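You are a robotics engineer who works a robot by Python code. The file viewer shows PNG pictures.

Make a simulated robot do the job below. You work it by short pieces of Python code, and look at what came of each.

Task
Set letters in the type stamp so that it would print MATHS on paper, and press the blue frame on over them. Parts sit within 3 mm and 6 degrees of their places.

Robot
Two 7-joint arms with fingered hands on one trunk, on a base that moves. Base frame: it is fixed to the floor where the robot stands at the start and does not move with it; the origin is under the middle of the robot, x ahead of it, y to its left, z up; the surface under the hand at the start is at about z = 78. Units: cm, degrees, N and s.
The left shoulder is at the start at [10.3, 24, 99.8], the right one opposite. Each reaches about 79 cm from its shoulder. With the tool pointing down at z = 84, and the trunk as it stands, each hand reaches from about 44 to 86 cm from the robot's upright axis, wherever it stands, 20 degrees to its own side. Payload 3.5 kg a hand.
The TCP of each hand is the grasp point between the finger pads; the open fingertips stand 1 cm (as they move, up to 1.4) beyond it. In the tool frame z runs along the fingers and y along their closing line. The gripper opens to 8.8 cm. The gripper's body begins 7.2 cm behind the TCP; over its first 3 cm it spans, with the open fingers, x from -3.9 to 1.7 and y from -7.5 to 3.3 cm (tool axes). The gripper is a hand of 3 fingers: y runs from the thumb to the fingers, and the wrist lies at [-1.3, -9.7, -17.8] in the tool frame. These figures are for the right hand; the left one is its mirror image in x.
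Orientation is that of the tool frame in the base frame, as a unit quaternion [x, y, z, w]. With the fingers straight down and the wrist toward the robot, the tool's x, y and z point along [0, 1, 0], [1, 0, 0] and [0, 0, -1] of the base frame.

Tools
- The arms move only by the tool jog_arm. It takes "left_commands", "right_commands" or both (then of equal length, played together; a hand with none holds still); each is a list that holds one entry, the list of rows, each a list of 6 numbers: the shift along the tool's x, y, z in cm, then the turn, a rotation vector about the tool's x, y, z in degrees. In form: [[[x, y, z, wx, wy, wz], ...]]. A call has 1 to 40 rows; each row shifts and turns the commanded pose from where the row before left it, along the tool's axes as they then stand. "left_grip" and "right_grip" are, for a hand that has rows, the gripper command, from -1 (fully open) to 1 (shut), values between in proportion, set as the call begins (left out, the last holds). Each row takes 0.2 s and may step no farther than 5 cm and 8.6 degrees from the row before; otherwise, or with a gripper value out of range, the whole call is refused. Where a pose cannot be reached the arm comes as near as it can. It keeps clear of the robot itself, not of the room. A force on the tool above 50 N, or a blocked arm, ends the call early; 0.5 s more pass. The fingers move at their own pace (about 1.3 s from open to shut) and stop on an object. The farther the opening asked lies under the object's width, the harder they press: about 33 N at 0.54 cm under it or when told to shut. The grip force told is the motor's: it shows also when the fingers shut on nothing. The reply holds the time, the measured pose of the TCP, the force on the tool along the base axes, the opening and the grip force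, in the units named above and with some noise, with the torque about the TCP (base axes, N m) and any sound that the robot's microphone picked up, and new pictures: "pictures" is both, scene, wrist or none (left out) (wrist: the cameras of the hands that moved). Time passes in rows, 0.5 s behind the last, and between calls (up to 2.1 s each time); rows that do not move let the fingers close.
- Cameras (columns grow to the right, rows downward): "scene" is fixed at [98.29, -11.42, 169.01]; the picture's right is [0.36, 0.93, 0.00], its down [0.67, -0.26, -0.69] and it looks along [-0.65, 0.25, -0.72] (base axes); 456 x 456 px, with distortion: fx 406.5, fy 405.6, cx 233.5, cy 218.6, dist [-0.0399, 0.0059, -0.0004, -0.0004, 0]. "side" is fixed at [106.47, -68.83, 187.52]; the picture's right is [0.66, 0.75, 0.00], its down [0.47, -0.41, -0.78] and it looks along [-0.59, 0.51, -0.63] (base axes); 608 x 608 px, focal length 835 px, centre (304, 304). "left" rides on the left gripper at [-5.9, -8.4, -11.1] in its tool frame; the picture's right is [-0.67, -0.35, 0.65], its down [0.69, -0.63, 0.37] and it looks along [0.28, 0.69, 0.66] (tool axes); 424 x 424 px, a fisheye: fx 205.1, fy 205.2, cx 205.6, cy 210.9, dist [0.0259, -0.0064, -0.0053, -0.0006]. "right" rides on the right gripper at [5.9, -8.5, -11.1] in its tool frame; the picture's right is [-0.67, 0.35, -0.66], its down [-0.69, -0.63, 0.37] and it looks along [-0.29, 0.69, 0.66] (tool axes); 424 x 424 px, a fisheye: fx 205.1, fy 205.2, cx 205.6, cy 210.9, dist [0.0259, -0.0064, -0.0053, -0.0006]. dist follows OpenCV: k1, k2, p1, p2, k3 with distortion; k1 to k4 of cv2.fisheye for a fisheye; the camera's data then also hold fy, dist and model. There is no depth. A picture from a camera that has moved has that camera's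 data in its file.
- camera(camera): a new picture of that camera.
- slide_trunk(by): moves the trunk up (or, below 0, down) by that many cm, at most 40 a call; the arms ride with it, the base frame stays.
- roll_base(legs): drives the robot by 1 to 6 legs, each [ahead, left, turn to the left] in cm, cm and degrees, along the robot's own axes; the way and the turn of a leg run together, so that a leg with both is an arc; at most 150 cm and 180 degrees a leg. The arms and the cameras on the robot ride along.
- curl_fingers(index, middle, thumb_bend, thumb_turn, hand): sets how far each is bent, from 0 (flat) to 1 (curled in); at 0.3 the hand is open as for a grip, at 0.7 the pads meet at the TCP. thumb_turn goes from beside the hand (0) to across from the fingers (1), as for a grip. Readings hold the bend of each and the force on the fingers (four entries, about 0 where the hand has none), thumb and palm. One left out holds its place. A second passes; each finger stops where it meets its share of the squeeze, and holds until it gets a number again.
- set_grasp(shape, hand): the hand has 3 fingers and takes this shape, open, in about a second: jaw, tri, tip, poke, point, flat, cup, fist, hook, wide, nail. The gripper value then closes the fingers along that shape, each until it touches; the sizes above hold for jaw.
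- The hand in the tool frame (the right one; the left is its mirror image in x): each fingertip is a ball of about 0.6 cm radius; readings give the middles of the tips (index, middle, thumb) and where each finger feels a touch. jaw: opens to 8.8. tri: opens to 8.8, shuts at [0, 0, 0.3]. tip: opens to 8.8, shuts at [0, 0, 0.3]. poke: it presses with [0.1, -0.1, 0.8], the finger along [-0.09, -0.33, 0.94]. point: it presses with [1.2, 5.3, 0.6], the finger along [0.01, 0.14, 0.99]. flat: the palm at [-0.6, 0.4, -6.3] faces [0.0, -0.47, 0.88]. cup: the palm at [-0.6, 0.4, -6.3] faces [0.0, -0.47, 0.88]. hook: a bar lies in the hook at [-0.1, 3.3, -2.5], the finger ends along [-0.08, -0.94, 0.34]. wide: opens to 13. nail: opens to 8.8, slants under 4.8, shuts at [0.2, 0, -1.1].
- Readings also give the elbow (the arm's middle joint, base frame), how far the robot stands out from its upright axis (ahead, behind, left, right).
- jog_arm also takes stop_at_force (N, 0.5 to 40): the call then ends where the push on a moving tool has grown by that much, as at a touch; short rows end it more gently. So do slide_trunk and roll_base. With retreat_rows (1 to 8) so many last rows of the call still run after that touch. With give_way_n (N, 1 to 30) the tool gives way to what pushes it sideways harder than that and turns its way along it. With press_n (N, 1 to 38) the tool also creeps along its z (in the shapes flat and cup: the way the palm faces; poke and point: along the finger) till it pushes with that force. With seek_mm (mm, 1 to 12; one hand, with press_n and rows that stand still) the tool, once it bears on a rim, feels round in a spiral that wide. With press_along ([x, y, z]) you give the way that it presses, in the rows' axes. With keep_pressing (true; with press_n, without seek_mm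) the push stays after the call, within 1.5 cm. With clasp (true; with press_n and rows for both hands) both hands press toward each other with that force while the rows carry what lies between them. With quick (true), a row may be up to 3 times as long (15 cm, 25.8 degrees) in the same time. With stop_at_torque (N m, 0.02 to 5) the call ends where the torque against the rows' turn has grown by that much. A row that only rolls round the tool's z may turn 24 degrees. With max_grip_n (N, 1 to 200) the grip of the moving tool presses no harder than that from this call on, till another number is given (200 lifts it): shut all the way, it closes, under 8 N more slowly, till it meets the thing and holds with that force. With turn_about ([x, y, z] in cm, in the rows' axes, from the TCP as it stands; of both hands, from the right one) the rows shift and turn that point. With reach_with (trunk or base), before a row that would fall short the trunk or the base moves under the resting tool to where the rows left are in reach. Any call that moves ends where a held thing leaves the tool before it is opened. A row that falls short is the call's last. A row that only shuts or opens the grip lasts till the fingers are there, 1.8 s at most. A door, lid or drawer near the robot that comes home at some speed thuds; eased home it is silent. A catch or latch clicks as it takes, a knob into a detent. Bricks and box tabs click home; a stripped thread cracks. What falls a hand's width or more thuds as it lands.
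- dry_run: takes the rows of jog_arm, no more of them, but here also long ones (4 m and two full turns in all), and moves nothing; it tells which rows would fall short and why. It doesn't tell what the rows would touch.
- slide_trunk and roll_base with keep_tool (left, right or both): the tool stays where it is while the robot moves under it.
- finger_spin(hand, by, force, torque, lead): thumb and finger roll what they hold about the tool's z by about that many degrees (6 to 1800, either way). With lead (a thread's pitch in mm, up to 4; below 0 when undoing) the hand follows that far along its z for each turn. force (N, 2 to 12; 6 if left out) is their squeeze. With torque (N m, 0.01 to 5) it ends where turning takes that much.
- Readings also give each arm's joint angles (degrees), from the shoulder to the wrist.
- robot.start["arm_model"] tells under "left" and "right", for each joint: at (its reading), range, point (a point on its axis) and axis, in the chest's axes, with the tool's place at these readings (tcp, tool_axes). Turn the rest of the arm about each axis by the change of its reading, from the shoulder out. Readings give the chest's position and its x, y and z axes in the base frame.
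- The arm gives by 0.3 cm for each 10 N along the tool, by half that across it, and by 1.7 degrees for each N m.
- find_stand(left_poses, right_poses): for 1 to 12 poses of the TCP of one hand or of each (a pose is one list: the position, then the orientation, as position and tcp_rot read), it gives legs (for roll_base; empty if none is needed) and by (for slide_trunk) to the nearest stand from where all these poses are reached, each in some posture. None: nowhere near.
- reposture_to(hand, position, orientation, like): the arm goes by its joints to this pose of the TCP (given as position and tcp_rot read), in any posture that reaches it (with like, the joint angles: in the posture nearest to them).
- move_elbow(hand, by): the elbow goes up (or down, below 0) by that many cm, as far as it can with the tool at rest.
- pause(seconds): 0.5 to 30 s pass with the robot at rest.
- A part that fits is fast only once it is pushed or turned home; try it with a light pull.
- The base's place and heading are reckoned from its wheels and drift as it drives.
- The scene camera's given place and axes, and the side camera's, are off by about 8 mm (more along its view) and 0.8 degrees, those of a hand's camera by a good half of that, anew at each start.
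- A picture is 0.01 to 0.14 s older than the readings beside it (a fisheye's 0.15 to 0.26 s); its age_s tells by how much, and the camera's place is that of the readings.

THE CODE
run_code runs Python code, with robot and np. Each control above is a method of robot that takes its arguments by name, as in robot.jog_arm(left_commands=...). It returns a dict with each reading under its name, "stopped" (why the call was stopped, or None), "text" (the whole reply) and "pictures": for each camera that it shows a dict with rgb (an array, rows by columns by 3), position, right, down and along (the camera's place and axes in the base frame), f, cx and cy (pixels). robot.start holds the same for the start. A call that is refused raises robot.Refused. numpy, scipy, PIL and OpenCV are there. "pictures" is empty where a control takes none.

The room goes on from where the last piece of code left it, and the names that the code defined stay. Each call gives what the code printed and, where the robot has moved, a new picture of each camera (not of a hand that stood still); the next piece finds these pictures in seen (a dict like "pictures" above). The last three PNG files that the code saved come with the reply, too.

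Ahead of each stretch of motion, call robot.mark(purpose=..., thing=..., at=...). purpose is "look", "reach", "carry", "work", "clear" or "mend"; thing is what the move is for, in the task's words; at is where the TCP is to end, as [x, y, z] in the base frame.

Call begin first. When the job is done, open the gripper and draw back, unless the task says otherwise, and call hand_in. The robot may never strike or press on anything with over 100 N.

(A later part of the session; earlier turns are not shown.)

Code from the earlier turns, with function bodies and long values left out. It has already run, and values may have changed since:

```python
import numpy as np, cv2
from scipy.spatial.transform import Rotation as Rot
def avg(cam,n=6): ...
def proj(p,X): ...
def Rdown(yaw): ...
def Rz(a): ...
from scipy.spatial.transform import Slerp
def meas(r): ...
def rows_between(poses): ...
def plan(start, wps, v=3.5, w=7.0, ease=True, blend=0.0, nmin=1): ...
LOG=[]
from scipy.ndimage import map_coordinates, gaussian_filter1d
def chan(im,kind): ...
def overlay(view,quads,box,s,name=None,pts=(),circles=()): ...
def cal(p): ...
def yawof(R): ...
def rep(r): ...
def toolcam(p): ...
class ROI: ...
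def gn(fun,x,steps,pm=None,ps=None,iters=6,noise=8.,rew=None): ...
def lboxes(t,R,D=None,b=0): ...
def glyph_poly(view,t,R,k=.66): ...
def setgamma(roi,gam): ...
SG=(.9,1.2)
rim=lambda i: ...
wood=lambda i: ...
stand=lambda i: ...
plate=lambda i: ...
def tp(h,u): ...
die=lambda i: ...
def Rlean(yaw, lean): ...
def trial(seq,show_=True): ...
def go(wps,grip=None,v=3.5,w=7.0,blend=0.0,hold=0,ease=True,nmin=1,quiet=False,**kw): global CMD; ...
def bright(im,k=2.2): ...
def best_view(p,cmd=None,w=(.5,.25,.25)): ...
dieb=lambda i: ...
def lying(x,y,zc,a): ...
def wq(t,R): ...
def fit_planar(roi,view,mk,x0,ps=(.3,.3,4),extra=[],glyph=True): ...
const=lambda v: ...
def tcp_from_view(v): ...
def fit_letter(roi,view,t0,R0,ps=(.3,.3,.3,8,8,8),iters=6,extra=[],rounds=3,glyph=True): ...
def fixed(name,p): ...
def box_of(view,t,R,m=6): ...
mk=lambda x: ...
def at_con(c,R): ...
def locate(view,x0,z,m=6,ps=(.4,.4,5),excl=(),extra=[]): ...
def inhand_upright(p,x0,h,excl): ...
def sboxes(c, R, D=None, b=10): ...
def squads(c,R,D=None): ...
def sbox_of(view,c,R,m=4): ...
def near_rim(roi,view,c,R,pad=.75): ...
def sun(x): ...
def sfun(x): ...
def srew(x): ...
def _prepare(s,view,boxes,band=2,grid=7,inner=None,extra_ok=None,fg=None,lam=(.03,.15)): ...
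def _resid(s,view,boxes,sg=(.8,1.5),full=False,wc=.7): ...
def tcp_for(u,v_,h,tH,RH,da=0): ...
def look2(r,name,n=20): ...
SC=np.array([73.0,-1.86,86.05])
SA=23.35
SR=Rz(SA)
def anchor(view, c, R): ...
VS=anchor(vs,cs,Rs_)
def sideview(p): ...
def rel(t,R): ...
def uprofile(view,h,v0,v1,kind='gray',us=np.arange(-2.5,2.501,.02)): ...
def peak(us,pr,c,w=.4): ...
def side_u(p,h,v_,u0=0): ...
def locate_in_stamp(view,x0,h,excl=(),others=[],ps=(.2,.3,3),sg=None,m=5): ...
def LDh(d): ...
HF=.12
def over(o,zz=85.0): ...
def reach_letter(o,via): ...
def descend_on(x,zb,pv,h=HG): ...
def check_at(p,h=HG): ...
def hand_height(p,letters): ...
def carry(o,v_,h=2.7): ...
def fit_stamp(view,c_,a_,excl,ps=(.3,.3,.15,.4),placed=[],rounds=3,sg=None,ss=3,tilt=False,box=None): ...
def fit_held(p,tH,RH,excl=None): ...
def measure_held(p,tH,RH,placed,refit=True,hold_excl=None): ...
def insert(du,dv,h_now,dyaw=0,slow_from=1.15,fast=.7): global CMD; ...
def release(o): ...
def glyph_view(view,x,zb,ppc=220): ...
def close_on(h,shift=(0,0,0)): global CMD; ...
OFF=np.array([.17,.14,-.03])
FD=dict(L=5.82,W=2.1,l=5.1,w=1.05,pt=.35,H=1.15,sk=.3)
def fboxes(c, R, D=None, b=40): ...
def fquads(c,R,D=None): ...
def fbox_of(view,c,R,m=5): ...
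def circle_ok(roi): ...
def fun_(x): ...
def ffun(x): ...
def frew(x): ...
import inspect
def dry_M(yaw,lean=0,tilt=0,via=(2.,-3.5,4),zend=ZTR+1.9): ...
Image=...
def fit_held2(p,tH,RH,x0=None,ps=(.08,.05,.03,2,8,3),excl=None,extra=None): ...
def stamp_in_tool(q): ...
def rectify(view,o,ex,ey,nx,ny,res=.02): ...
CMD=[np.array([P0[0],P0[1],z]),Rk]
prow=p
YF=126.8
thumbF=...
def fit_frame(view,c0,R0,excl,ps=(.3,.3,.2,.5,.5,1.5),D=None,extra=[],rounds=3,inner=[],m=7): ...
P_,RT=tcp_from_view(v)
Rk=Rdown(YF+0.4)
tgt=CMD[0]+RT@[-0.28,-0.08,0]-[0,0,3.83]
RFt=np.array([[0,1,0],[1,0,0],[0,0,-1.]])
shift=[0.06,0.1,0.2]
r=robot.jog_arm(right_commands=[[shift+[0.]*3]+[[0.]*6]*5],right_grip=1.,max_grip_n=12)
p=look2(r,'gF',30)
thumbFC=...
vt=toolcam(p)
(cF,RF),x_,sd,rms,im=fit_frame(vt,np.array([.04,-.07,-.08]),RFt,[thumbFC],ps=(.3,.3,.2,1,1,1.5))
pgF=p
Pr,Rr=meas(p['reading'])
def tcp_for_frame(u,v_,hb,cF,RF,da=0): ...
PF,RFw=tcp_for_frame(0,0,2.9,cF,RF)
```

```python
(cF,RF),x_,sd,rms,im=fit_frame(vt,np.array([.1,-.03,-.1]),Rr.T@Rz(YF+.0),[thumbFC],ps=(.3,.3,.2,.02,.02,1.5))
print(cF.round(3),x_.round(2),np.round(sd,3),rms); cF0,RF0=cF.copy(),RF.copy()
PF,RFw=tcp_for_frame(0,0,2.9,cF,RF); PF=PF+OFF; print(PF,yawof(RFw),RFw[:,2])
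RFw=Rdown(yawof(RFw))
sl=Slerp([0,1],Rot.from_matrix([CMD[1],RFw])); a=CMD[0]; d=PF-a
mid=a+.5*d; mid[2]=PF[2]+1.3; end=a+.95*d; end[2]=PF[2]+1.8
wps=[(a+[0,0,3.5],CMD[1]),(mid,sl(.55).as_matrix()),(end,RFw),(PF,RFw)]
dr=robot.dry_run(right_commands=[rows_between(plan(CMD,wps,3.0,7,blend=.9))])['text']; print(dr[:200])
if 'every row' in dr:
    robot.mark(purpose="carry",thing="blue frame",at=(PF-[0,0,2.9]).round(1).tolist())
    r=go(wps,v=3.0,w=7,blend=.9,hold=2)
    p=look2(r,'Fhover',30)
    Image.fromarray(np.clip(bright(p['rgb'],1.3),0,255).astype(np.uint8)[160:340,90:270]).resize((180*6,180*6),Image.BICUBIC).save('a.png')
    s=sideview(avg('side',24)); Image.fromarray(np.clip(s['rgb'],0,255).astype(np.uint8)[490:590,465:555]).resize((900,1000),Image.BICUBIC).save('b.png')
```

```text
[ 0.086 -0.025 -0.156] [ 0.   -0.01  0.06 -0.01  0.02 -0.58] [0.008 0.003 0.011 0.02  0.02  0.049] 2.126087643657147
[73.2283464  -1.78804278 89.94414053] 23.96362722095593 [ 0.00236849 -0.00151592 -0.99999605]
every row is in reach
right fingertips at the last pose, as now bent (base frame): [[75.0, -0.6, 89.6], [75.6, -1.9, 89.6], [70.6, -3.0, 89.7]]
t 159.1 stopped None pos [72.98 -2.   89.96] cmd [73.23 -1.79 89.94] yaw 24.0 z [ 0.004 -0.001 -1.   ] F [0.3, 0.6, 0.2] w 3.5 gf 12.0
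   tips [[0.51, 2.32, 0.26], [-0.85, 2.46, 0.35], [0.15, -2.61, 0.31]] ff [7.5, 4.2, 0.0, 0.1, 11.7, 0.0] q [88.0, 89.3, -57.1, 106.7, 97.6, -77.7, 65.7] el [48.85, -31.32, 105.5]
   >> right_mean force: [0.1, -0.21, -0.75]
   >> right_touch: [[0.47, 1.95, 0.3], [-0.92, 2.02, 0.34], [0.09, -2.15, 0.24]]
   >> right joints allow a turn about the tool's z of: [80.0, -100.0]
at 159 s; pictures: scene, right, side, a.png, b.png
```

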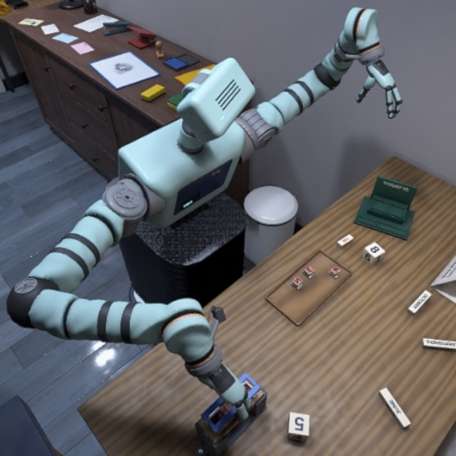

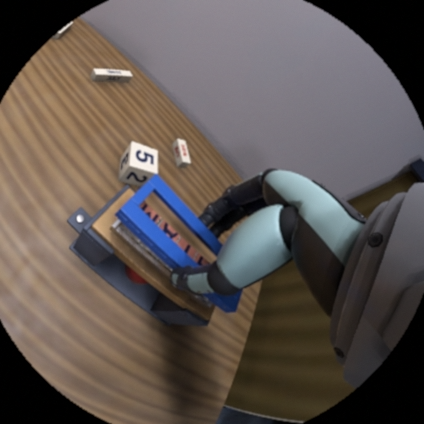

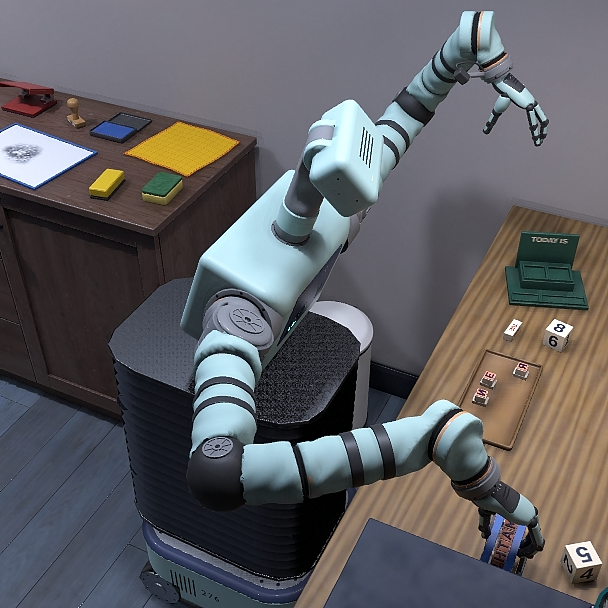

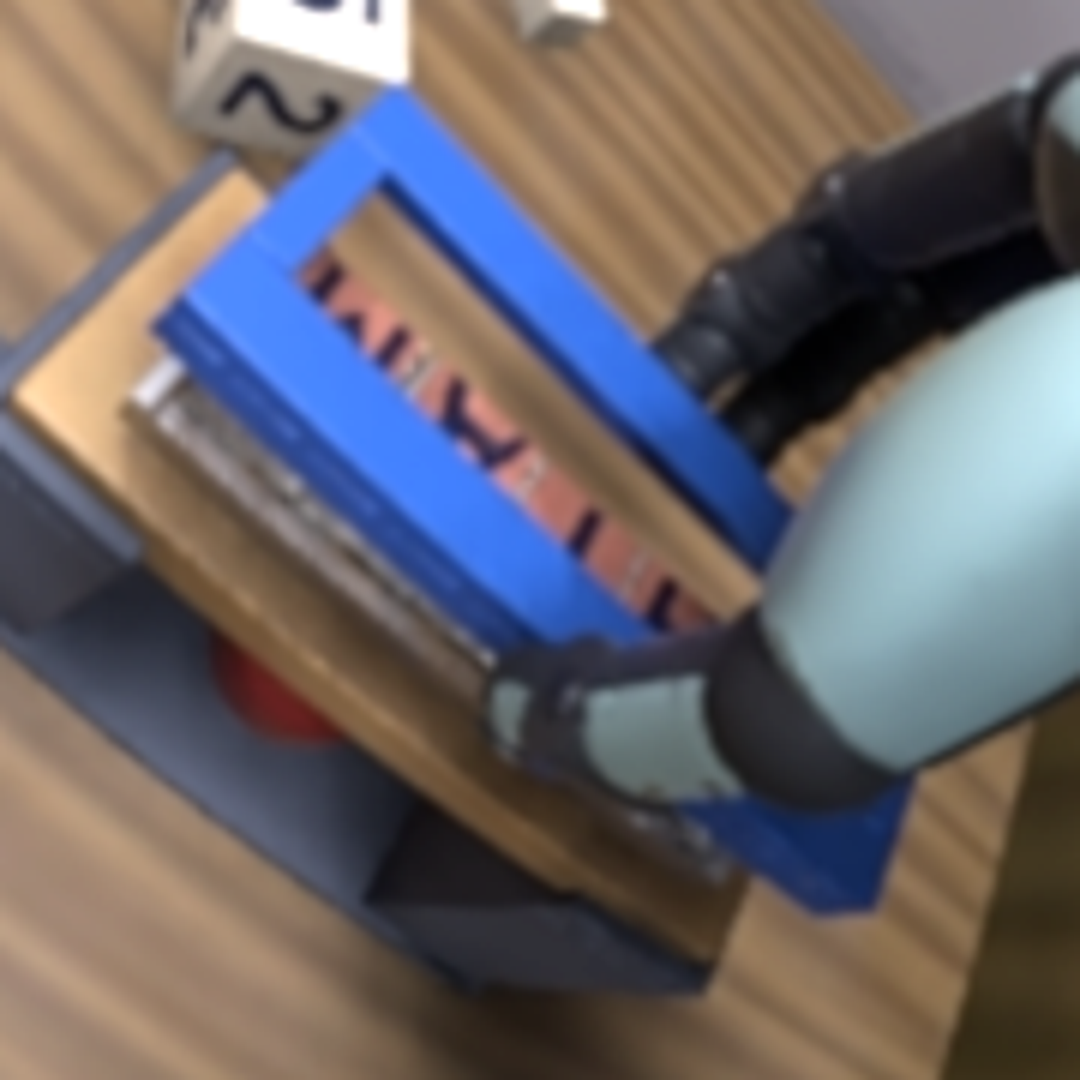

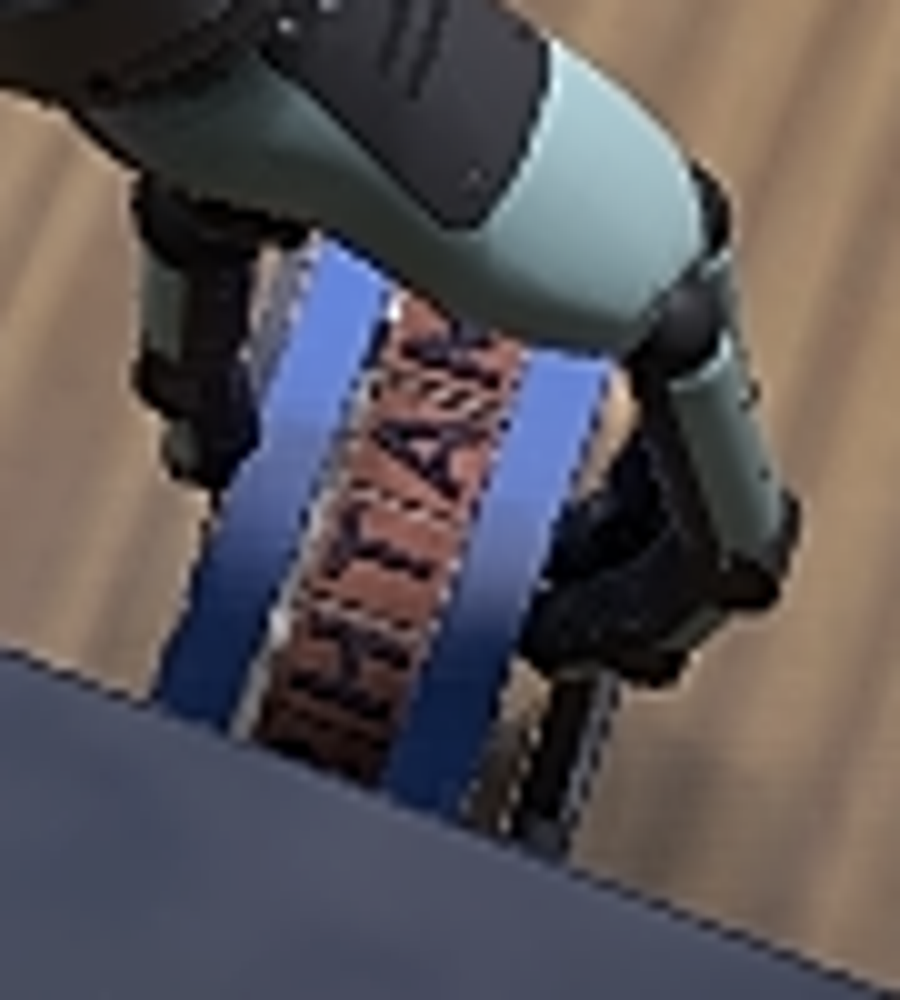

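```python
PLf=[(-.03,-4.08,0),(-.01,-2.08,0),(-.02,-.08,0),(-.04,1.92,0),(-.05,4.0,0)]
thumbFC2=np.array([(415,690),(435,632),(520,622),(560,630),(645,610),(682,583),(688,555),(732,475),(805,395),(1100,200),(1100,745),(868,785),(822,822),(760,832),(690,817),(590,830),(497,790),(420,750)])/6+[100,160]
def stamp_boxes(c,R):
    out=sboxes(c,R)
    for i,(u,v_,da) in enumerate(PLf): out+=lboxes(c+R@[u,v_,HF],R@Rdown(da),b=20+3*i)
    return out
def joint_fit(p,cF,RF,psS=(.25,.25,.2,.15,.15,.4),psF=(.05,.05,.05,.7,.4,1.),rounds=3,D=None,box=None):
    v=cal(best_view(p)); P_,RT=tcp_from_view(v)
    def tr(x):
        cs=SC+SR@x[:3]; Rs=SR@Rot.from_rotvec(np.radians(x[3:6])).as_matrix()
        ct=cF+RF@x[6:9]; Rt=RF@Rot.from_rotvec(np.radians(x[9:12])).as_matrix()
        return cs,Rs,P_+RT@ct,RT@Rt,ct,Rt
    def bx(x):
        cs,Rs,cf,Rf,_,_=tr(x); return stamp_boxes(cs,Rs)+fboxes(cf,Rf,D)
    x=np.zeros(12); b1=sbox_of(v,SC,SR,6); b2=fbox_of(v,*tr(x)[2:4],6); box=box or np.r_[np.minimum(b1[:2],b2[:2]),np.maximum(b1[2:],b2[2:])]
    roi=ROI(v,box,excl=[thumbFC2],ss=3); setgamma(roi,2.2)
    for k in range(rounds):
        cs,Rs,cf,Rf,_,_=tr(x)
        # glyphs are masked only where the frame does not cover them
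        idm=roi.ids(v,bx(x)); fr=cv2.resize((idm//8>=40).astype(np.float32) if idm.max()>200 else (idm>=40).astype(np.float32),(roi.w,roi.h),interpolation=cv2.INTER_AREA)
        gl=[glyph_poly(v,cs+Rs@[u,v_,HF],Rs@Rdown(da),.74) for u,v_,da in PLf]
        roi.prepare(v,bx(x),inner=gl,grid=7,fg=12,lam=(.01,.01 if k else .1),band=2 if k else 3)
        s_=SG if k else (1.3,1.6)
        x,sd=gn(lambda x:roi.resid(v,bx(x),s_),x,[.03,.03,.05,.3,.3,.3]*2,np.zeros(12),np.r_[psS,psF]*(.4 if k==0 else 1),4,rew=(lambda x:roi.reweight(v,bx(x),s_)) if k else None)
    cs,Rs,cf,Rf,ct,Rt=tr(x); rms=roi.reweight(v,bx(x),SG)
    relp=Rs.T@(cf-cs)-[0,0,FD['H']]; rela=np.degrees(Rot.from_matrix(Rs.T@Rf).as_rotvec())
    print('stamp',x[:6].round(2),'frame in hand',x[6:].round(2),'rms',round(rms,2)); print('  frame in stamp: u,v,hb',relp.round(3),'rot(u,v,z)',rela.round(2))
    return dict(v=v,x=x,sd=sd,cs=cs,Rs=Rs,cf=cf,Rf=Rf,ct=ct,Rt=Rt,relp=relp,rela=rela,im=roi.show(v,bx(x),SG,3),box=box)
import time; t0=time.time()
J=joint_fit(p,cF0,RF0); print(time.time()-t0)
overlay(J['v'],squads(J['cs'],J['Rs'])+fquads(J['cf'],J['Rf']),J['box'],7,'a.png'); Image.fromarray(np.uint8(np.clip(np.array(J['im']),0,255))).save('b.png')
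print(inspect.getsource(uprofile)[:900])
```

```text
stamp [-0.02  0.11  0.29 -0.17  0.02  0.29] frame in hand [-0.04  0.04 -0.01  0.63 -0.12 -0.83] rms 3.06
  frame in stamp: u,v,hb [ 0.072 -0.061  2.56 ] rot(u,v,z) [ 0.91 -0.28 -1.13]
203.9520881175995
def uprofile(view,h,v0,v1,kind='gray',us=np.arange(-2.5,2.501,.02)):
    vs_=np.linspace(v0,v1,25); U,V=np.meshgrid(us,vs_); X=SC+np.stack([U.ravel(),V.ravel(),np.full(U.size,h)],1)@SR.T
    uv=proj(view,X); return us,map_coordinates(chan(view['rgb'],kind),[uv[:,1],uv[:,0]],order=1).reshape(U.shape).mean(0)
at 159 s; pictures: a.png, b.png
```

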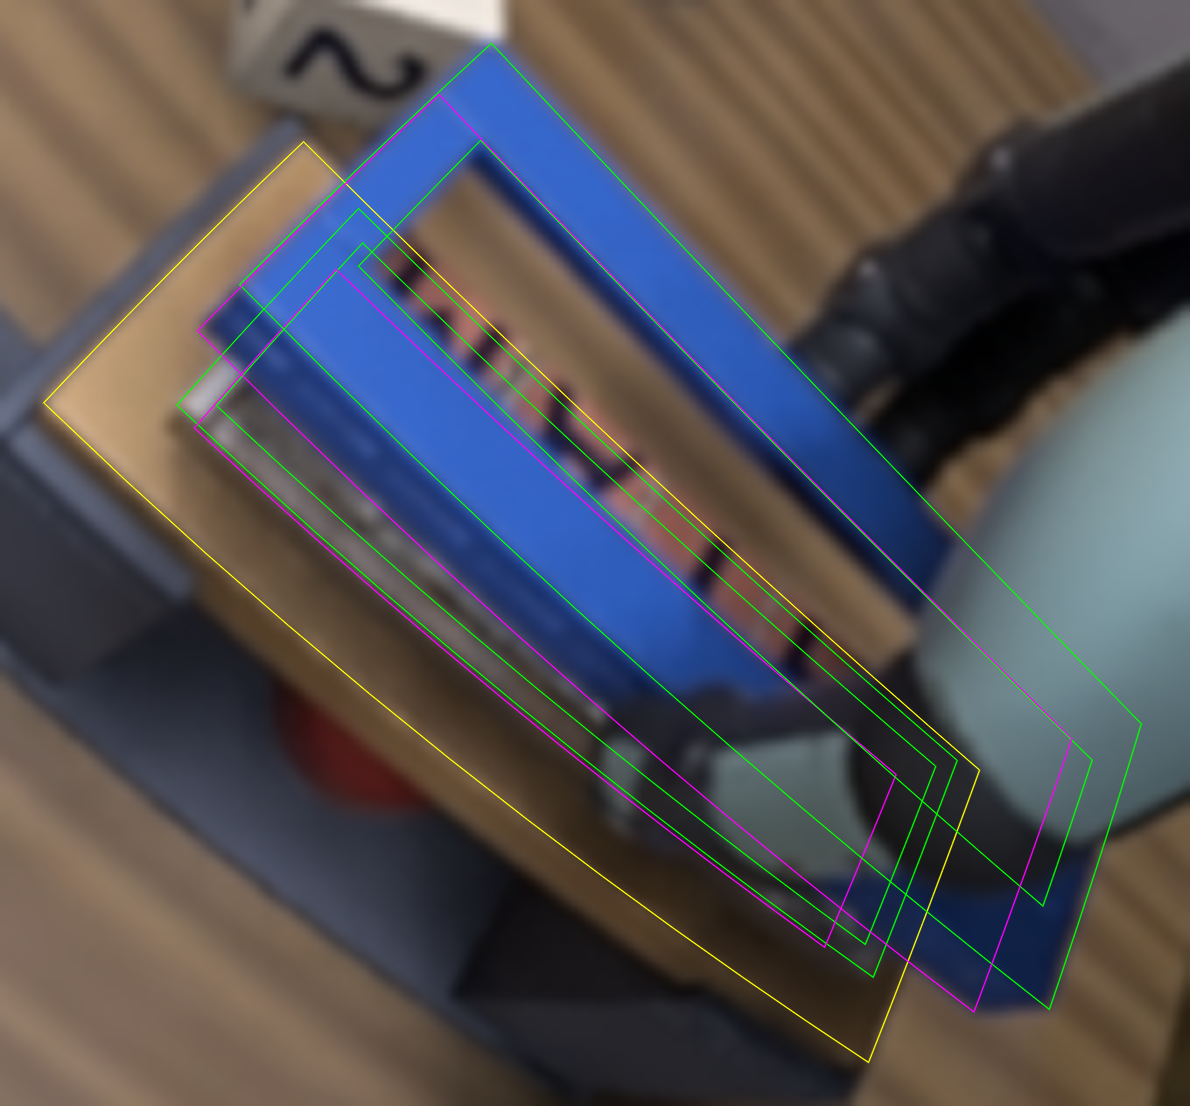

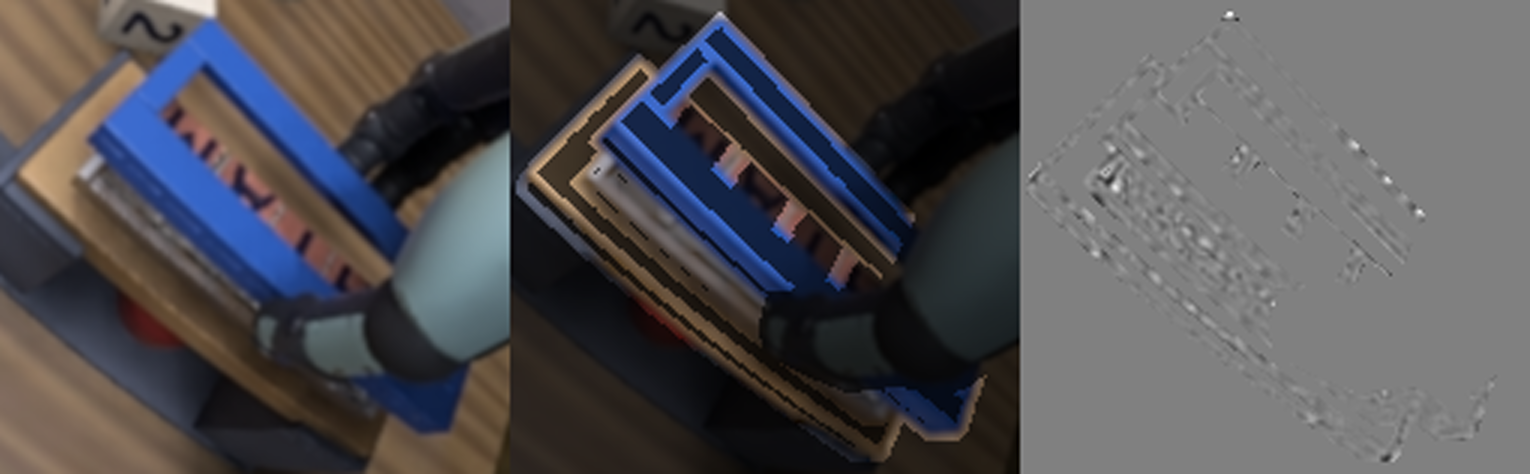

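```python
def prof(view,h,v0,v1,img,us=np.arange(-3.2,3.201,.02)):
    vs_=np.linspace(v0,v1,21); U,V=np.meshgrid(us,vs_); X=SC+np.stack([U.ravel(),V.ravel(),np.full(U.size,h)],1)@SR.T
    uv=proj(view,X); return us,map_coordinates(img,[uv[:,1],uv[:,0]],order=1).reshape(U.shape).mean(0)
def blueness(rgb):
    l=(rgb.astype(float)/255)**1.0; return (l[...,2]-(l[...,0]+l[...,1])/2)*255
def side_frame(s,htop,vs=np.arange(-4.5,3.6,1.0),show=True):
    img=blueness(s['rgb']); out=[]
    for v0 in vs:
        us,y=prof(s,htop,v0-.5,v0+.5,img); g=gaussian_filter1d(y,2,order=1)
        e=[peak(us,g,-2.08,.4),peak(us,-g,-1.05,.4),peak(us,g,1.05,.4),peak(us,-g,2.08,.4)]
        out.append([v0]+e+[np.mean(e),y[abs(us+1.55)<.2].mean(),y[abs(us-1.55)<.2].mean()])
    out=np.array(out)
    if show: print(out.round(2))
    return out
s=sideview(avg('side',30)); o=side_frame(s,4.0,np.arange(-5.5,4.6,1.0))
def topview(view,h,k=1.0):
    return np.clip(rectify(view,SC+SR@[-3.5,7.5,h],SR[:,0],-SR[:,1],350,750)*k,0,255).astype(np.uint8)
srow=sideview(prow['others']['side']); sF=sideview(pgF['others']['side'])
ims=[topview(s,4.0),topview(sF,2.3),topview(sF,.8)]
for im_ in ims:
    for u in (-2.083,-1.055,1.055,2.083): im_[::6,int(round((u+3.5)/.02))]=[255,255,0]
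Image.fromarray(np.hstack(ims)).resize((1575,1125),Image.BICUBIC).save('a.png')
```

```text
[[-5.500e+00 -2.320e+00 -1.260e+00  1.110e+00  2.100e+00 -9.000e-02
   2.201e+01  2.093e+01]
 [-4.500e+00 -2.200e+00 -1.110e+00  9.400e-01  2.040e+00 -8.000e-02
   3.799e+01  3.921e+01]
 [-3.500e+00 -2.180e+00 -1.100e+00  9.500e-01  2.050e+00 -7.000e-02
   4.319e+01  4.370e+01]
 [-2.500e+00 -2.190e+00 -1.060e+00  9.600e-01  2.030e+00 -7.000e-02
   4.660e+01  4.139e+01]
 [-1.500e+00 -2.180e+00 -1.040e+00  9.700e-01  2.030e+00 -5.000e-02
   5.526e+01  4.278e+01]
 [-5.000e-01 -2.140e+00 -1.050e+00  9.700e-01  2.060e+00 -4.000e-02
   5.822e+01  5.392e+01]
 [ 5.000e-01 -2.140e+00 -1.040e+00  9.700e-01  2.040e+00 -4.000e-02
   7.628e+01  7.626e+01]
 [ 1.500e+00 -2.130e+00 -1.040e+00  9.800e-01  2.060e+00 -3.000e-02
   9.546e+01  8.923e+01]
 [ 2.500e+00 -2.110e+00 -1.020e+00  9.700e-01  2.080e+00 -2.000e-02
   1.008e+02  9.253e+01]
 [ 3.500e+00 -2.130e+00 -1.100e+00  9.700e-01  2.090e+00 -4.000e-02
   5.067e+01  2.423e+01]
 [ 4.500e+00 -2.090e+00 -1.180e+00  9.000e-01  2.240e+00 -3.000e-02
   1.090e+00  1.485e+01]]
at 159 s; pictures: a.png
```

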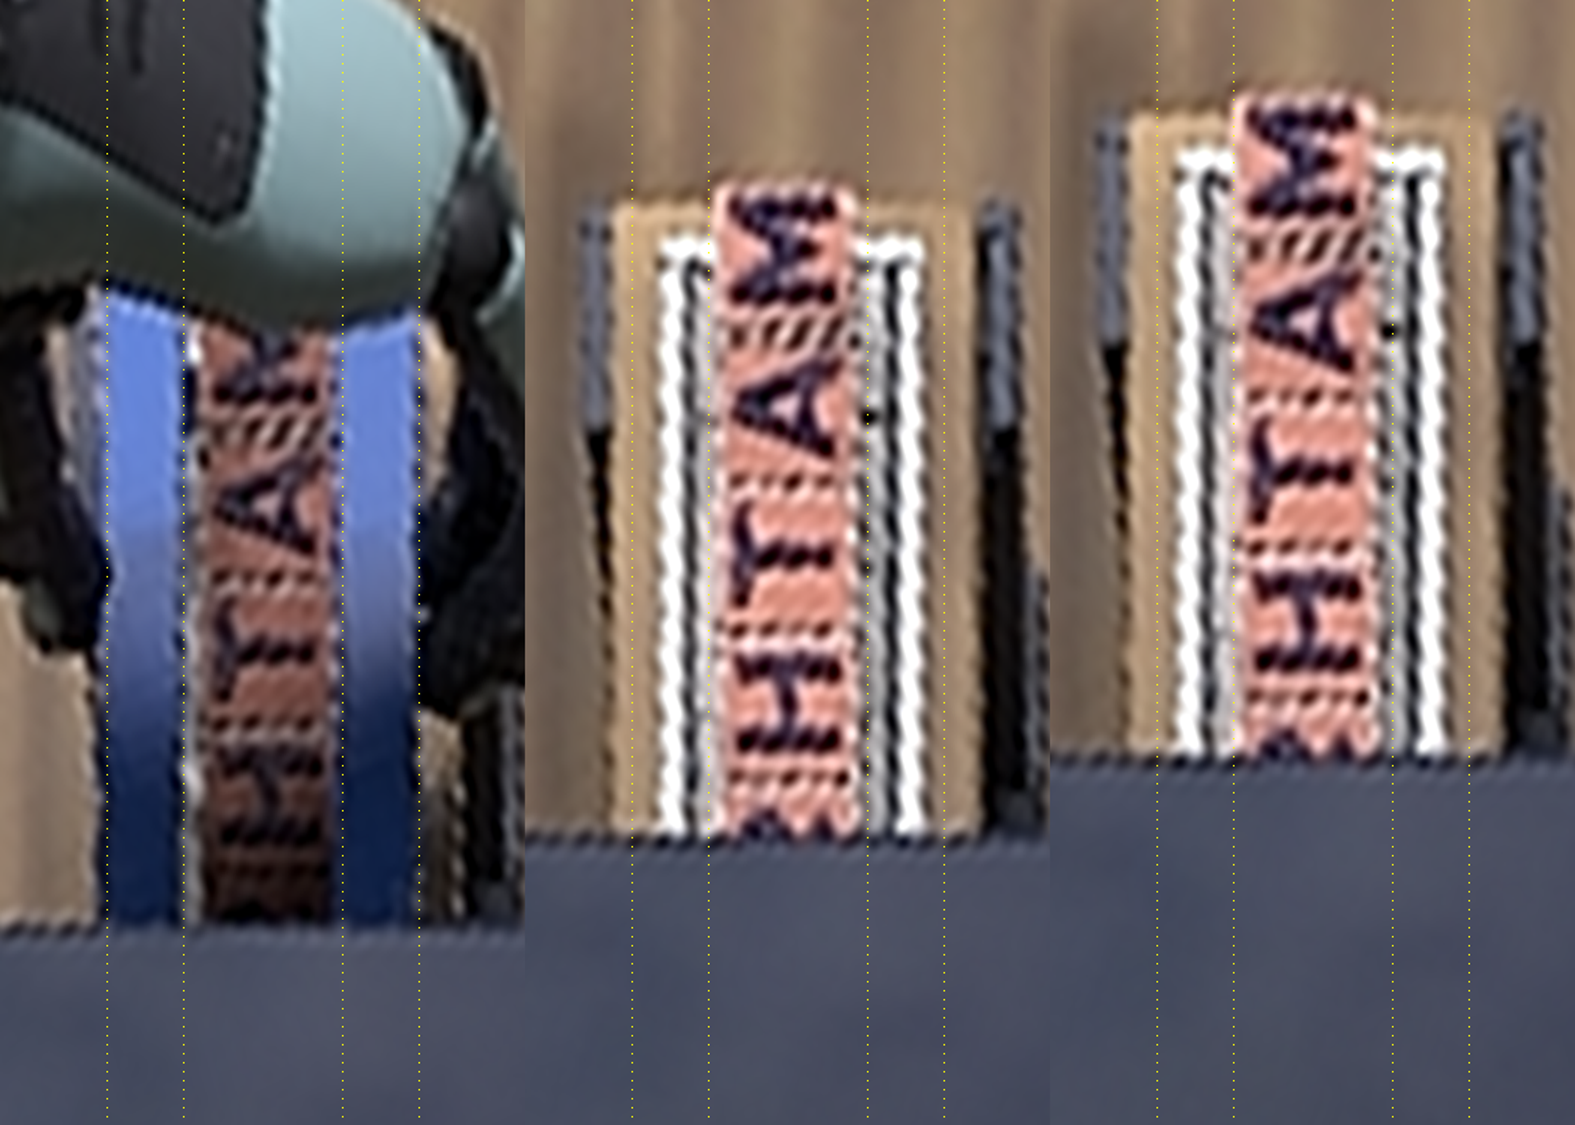

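```python
np.set_printoptions(suppress=True,linewidth=160)
sides=[q['others']['side']['rgb'].astype(float) for q in LOG if q['name'] in ('overF','atF','gF')]
sF=dict(VS); sF['rgb']=np.mean(sides,0)
gimg=sF['rgb'].mean(2); out=[]
for v0 in np.arange(-2,4.6,1.0):
    us,y=prof(sF,.8,v0-.5,v0+.5,gimg); g=gaussian_filter1d(y,1.5,order=1)
    _,yb=prof(sF,.8,v0-.5,v0+.5,sF['rgb'][...,2].astype(float)); gb=gaussian_filter1d(yb,1.5,order=1)
    l=peak(us,gb,-1.75,.25); r_=peak(us,-gb,1.75,.25); dl=peak(us,-y,-1.36,.22); dr=peak(us,-y,1.36,.22)
    out.append([v0,l,r_,(l+r_)/2,r_-l,dl,dr,(dl+dr)/2])
out=np.array(out); print(out.round(3)); print('rim',np.polyfit(out[:,0],out[:,3],1),'gap',np.polyfit(out[:,0],out[:,7],1))
pk=chan(sF['rgb'],'pink')
for u,v0,_ in PLf[1:]:
    us,y=prof(sF,2.3,v0-.8,v0+.8,pk); g=gaussian_filter1d(y,2,order=1); l=peak(us,g,-.9,.4); r_=peak(us,-g,.9,.4); print(v0,round((l+r_)/2,3),round(r_-l,2))
print('frame',np.polyfit(o[1:9,0],o[1:9,5],1), 'outer',np.polyfit(o[1:9,0],(o[1:9,1]+o[1:9,4])/2,1),'inner',np.polyfit(o[1:9,0],(o[1:9,2]+o[1:9,3])/2,1))
# luminance-based edges too
us,y=prof(s,4.0,0.5,2.5,s['rgb'][...,2].astype(float)); print(np.c_[us,y][40:290:4].round(2).T)
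```

```text
[[-2.    -1.797  1.715 -0.041  3.512 -1.384  1.312 -0.036]
 [-1.    -1.786  1.709 -0.039  3.495 -1.4    1.308 -0.046]
 [ 0.    -1.794  1.709 -0.042  3.504 -1.409  1.307 -0.051]
 [ 1.    -1.791  1.705 -0.043  3.496 -1.401  1.304 -0.049]
 [ 2.    -1.803  1.705 -0.049  3.508 -1.402  1.311 -0.045]
 [ 3.    -1.789  1.704 -0.043  3.493 -1.389  1.303 -0.043]
 [ 4.    -1.804  1.686 -0.059  3.49  -1.418  1.319 -0.049]]
rim [-0.00238796 -0.04271337] gap [-0.00105016 -0.04453216]
-2.08 -0.005 1.82
-0.08 -0.049 1.8
1.92 -0.01 1.84
4.0 -0.049 1.82
frame [ 0.00845363 -0.04272316] outer [ 0.00897643 -0.04502902] inner [ 0.00793083 -0.04041729]
[[ -2.4   -2.32  -2.24  -2.16  -2.08  -2.    -1.92  -1.84  -1.76  -1.68  -1.6   -1.52  -1.44  -1.36  -1.28  -1.2   -1.12  -1.04  -0.96  -0.88  -0.8   -0.72
   -0.64  -0.56  -0.48  -0.4   -0.32  -0.24  -0.16  -0.08   0.     0.08   0.16   0.24   0.32   0.4    0.48   0.56   0.64   0.72   0.8    0.88   0.96   1.04
    1.12   1.2    1.28   1.36   1.44   1.52   1.6    1.68   1.76   1.84   1.92   2.     2.08   2.16   2.24   2.32   2.4    2.48   2.56]
 [102.53 110.34 121.61 151.56 184.13 202.7  208.49 210.39 211.01 210.89 210.37 209.8  209.44 209.34 209.12 197.8  156.13 114.94 101.51  99.7   90.52  83.48
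   66.8   59.67  62.08  65.8   65.96  56.72  58.57  69.2   79.97  85.17  74.57  64.08  62.67  73.52  84.64  80.42  71.6   79.64 101.6  115.16 129.32 167.15
  195.74 204.15 206.28 206.62 206.42 206.04 205.98 205.86 205.29 205.06 199.4  159.79 110.37 101.68  99.73  95.34  87.28  64.88  36.19]]
at 159 s; pictures: none, as the robot has not moved
```

```python
Rk=Rz(0.7)@CMD[1]; P0=CMD[0]+SR@[0,0.07,0]; zTop=CMD[0][2]
r=go([(P0-[0,0,.4],Rk),(P0-[0,0,1.0],Rk)],v=.4,ease=False,stop_at_force=2.5,quiet=True)
if not r['stopped']:
    r=go([(P0-[0,0,2.95],Rk)],v=.16,ease=False,stop_at_force=2.5,hold=2,quiet=True)
rep(r); z=meas(r)[0][2]; CMD=[np.array([P0[0],P0[1],z]),Rk]; print('hb about',round(z-89.96+2.8,2), r['right_wrist_torque'])
p=look2(r,'Fin1',30)
def shots(p,htop):
    Image.fromarray(np.clip(bright(p['rgb'],1.3),0,255).astype(np.uint8)[160:340,90:270]).resize((180*6,180*6),Image.BICUBIC).save('a.png')
    s=sideview(avg('side',30)); o=side_frame(s,htop,np.arange(-3.5,3.6,1.0)); print('frame',np.polyfit(o[:,0],o[:,5],1))
    im_=topview(s,htop)
    for u in (-2.083,-1.055,1.055,2.083): im_[::6,int(round((u-.044+3.5)/.02))]=[255,255,0]
    Image.fromarray(im_).resize((525,1125),Image.BICUBIC).save('b.png'); return s
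s=shots(p,z-89.96+4.0)
```

```text
t 163.2 stopped stopped in row 13 (right hand): the force on the tool changed by as much as was asked; the commanded pose now lies on the row's line, as far along as the tool got pos [73.01 -1.81 87.34] cmd [73.01 -1.81 87.34] yaw 24.5 z [ 0.004 -0.    -1.   ] F [2.3, 0.8, 1.5] w 3.6 gf 12.0
   tips [[0.51, 2.32, 0.26], [-0.91, 2.27, 0.29], [-0.04, -2.61, 0.2]] ff [6.9, 5.4, 0.0, 0.1, 11.2, 0.0] q [84.5, 88.3, -58.5, 107.1, 92.8, -73.1, 65.5] el [48.79, -31.18, 104.53]
   >> right_touch: [[0.58, 2.02, 0.34], [-0.87, 1.99, 0.33], [-0.13, -2.28, 0.21]]
   >> right joints allow a turn about the tool's z of: [80.0, -100.0]
   >> heard: snap
   >> stopped in row 13 (right hand): the force on the tool changed by as much as was asked; the commanded pose now lies on the row's line, as far along as the tool got
hb about 0.18 [0.01, -0.04, -0.02]
[[-3.5  -2.19 -1.09  0.97  2.27 -0.01 22.6  20.76]
 [-2.5  -2.14 -1.06  0.91  2.15 -0.03 37.25 20.45]
 [-1.5  -2.15 -1.06  0.94  2.11 -0.04 44.95 25.12]
 [-0.5  -2.12 -1.06  0.94  2.08 -0.04 50.32 40.99]
 [ 0.5  -2.13 -1.1   0.93  2.07 -0.06 64.28 60.14]
 [ 1.5  -2.15 -1.08  0.91  2.05 -0.07 82.51 72.8 ]
 [ 2.5  -2.15 -1.09  0.91  2.05 -0.07 90.49 75.81]
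 [ 3.5  -2.16 -1.14  0.9   2.06 -0.09 45.47 16.57]]
frame [-0.00966012 -0.0511943 ]
at 163 s; pictures: scene, right, side, a.png, b.png
```

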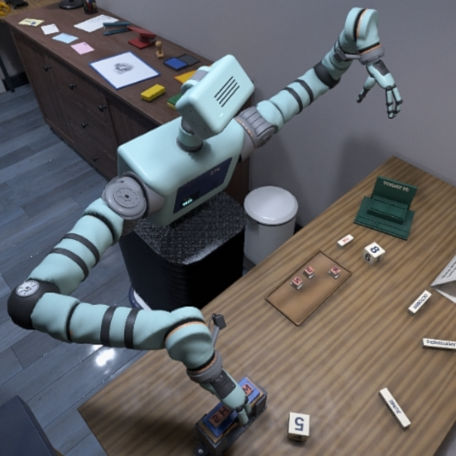

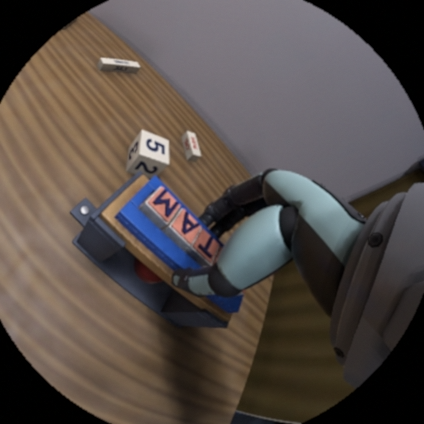

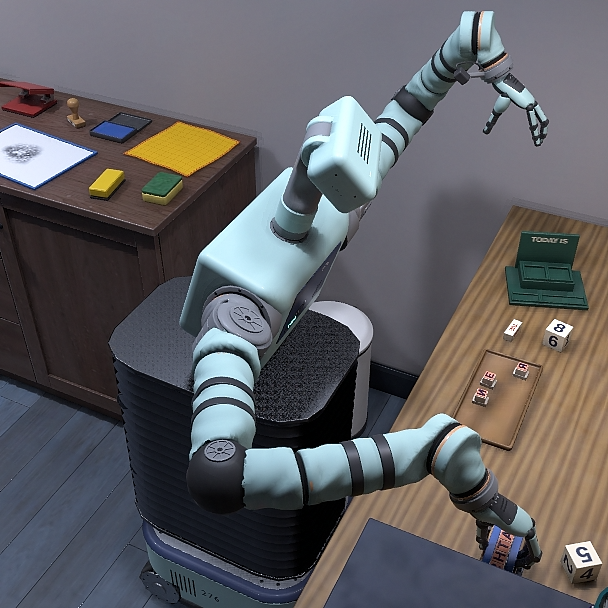

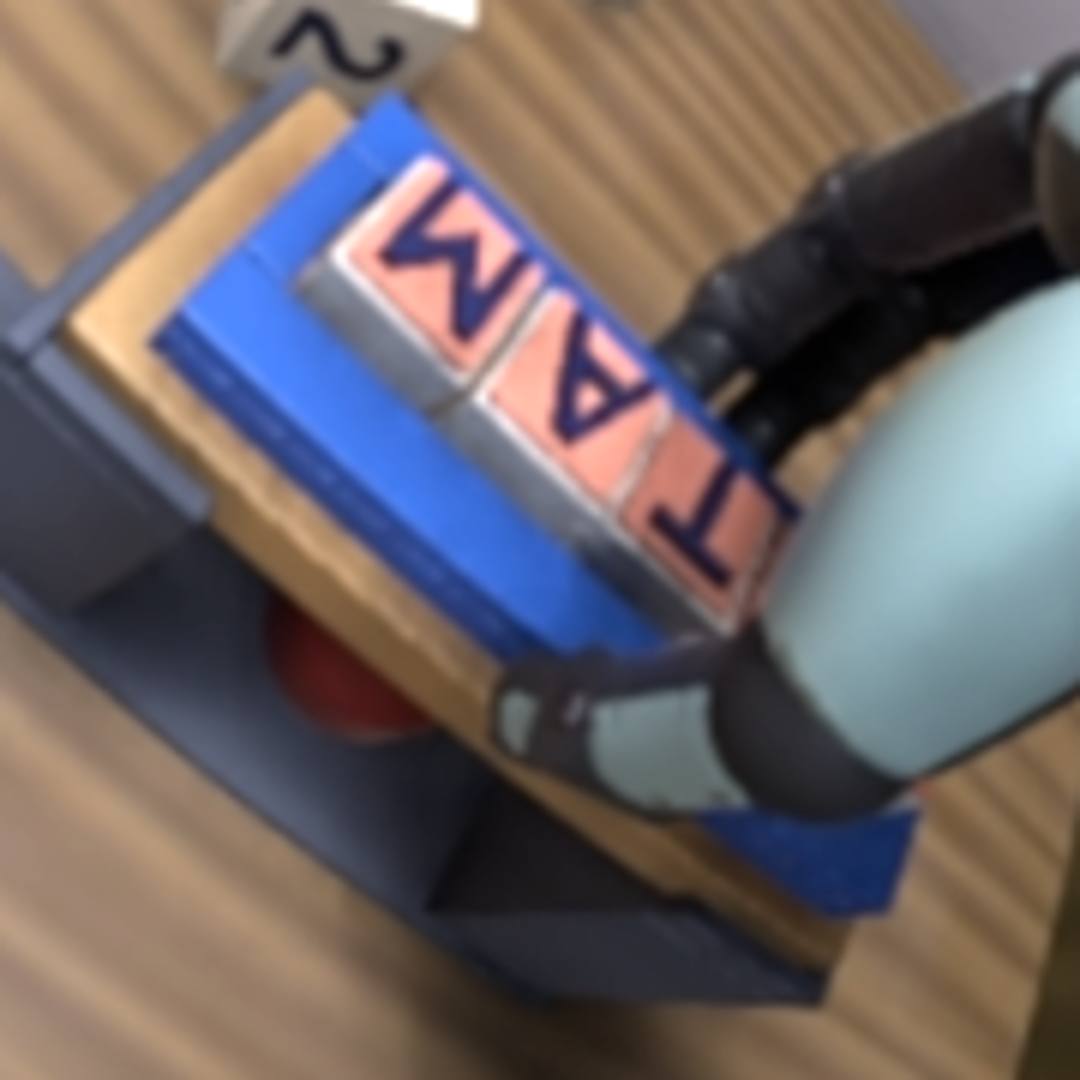

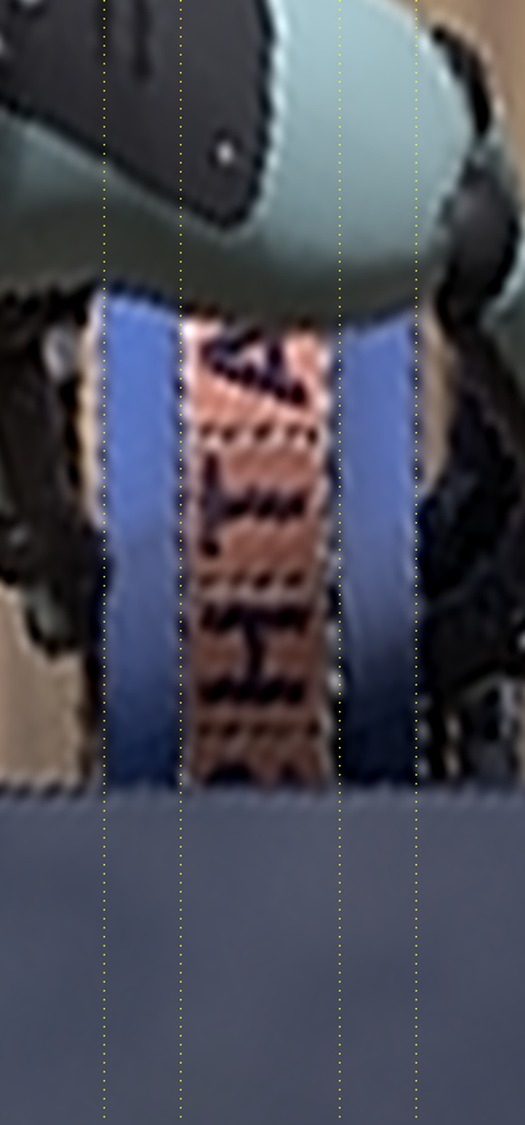

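```python
robot.mark(purpose="work",thing="blue frame",at=[73.0,-1.8,87.2])
r=robot.jog_arm(right_commands=[[[0.]*6]*7],press_n=12); CMD=list(meas(r)); rep(r); print(r['right_wrist_torque'])
p=look2(r,'Fpress',30)
s=shots(p,1.25)
vt=toolcam(p)
(c2,R2),x_,sd,rms,im=fit_frame(vt,J['ct'],J['Rt'],[thumbFC2,np.array([(138,205),(160,183),(225,235),(215,268),(170,235)])],ps=(.1,.1,.3,1,1,1.5),rounds=2)
print(c2.round(3),x_.round(2),rms)
```

```text
t 164.8 stopped None pos [72.97 -1.95 87.13] cmd [72.97 -1.95 87.13] yaw 24.3 z [ 0.004  0.002 -1.   ] F [1.7, -1.2, 12.0] w 3.58 gf 12.0
   tips [[0.51, 2.32, 0.26], [-0.91, 2.27, 0.29], [-0.07, -2.61, 0.16]] ff [7.8, 6.4, 0.0, 0.0, 12.3, 0.0] q [84.1, 88.1, -58.5, 106.8, 92.6, -72.6, 65.3] el [49.18, -31.47, 104.76]
   >> right_mean force: [1.3, -0.13, 9.63]
   >> right_touch: [[0.48, 2.09, 0.33], [-0.92, 2.0, 0.31], [-0.05, -2.23, 0.17]]
   >> right joints allow a turn about the tool's z of: [80.0, -110.0]
[0.02, -0.03, 0.01]
[[-3.5  -2.26 -1.1   1.07  2.18 -0.03 22.1  20.74]
 [-2.5  -2.15 -1.09  0.91  2.11 -0.06 35.48 20.15]
 [-1.5  -2.18 -1.07  0.93  2.1  -0.05 42.94 25.34]
 [-0.5  -2.16 -1.07  0.94  2.09 -0.05 48.08 37.72]
 [ 0.5  -2.15 -1.11  0.92  2.07 -0.07 60.93 57.92]
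 [ 1.5  -2.16 -1.1   0.91  2.05 -0.08 80.67 71.73]
 [ 2.5  -2.17 -1.1   0.91  2.04 -0.08 89.73 75.3 ]
 [ 3.5  -2.16 -1.15  0.98  2.05 -0.07 39.16 16.26]]
frame [-0.0057633  -0.06011433]
[ 0.054 -0.092 -0.398] [-0.02 -0.07  0.26 -1.21 -0.6   0.98] 2.5900070752468745
at 165 s; pictures: scene, side, a.png, b.png
```

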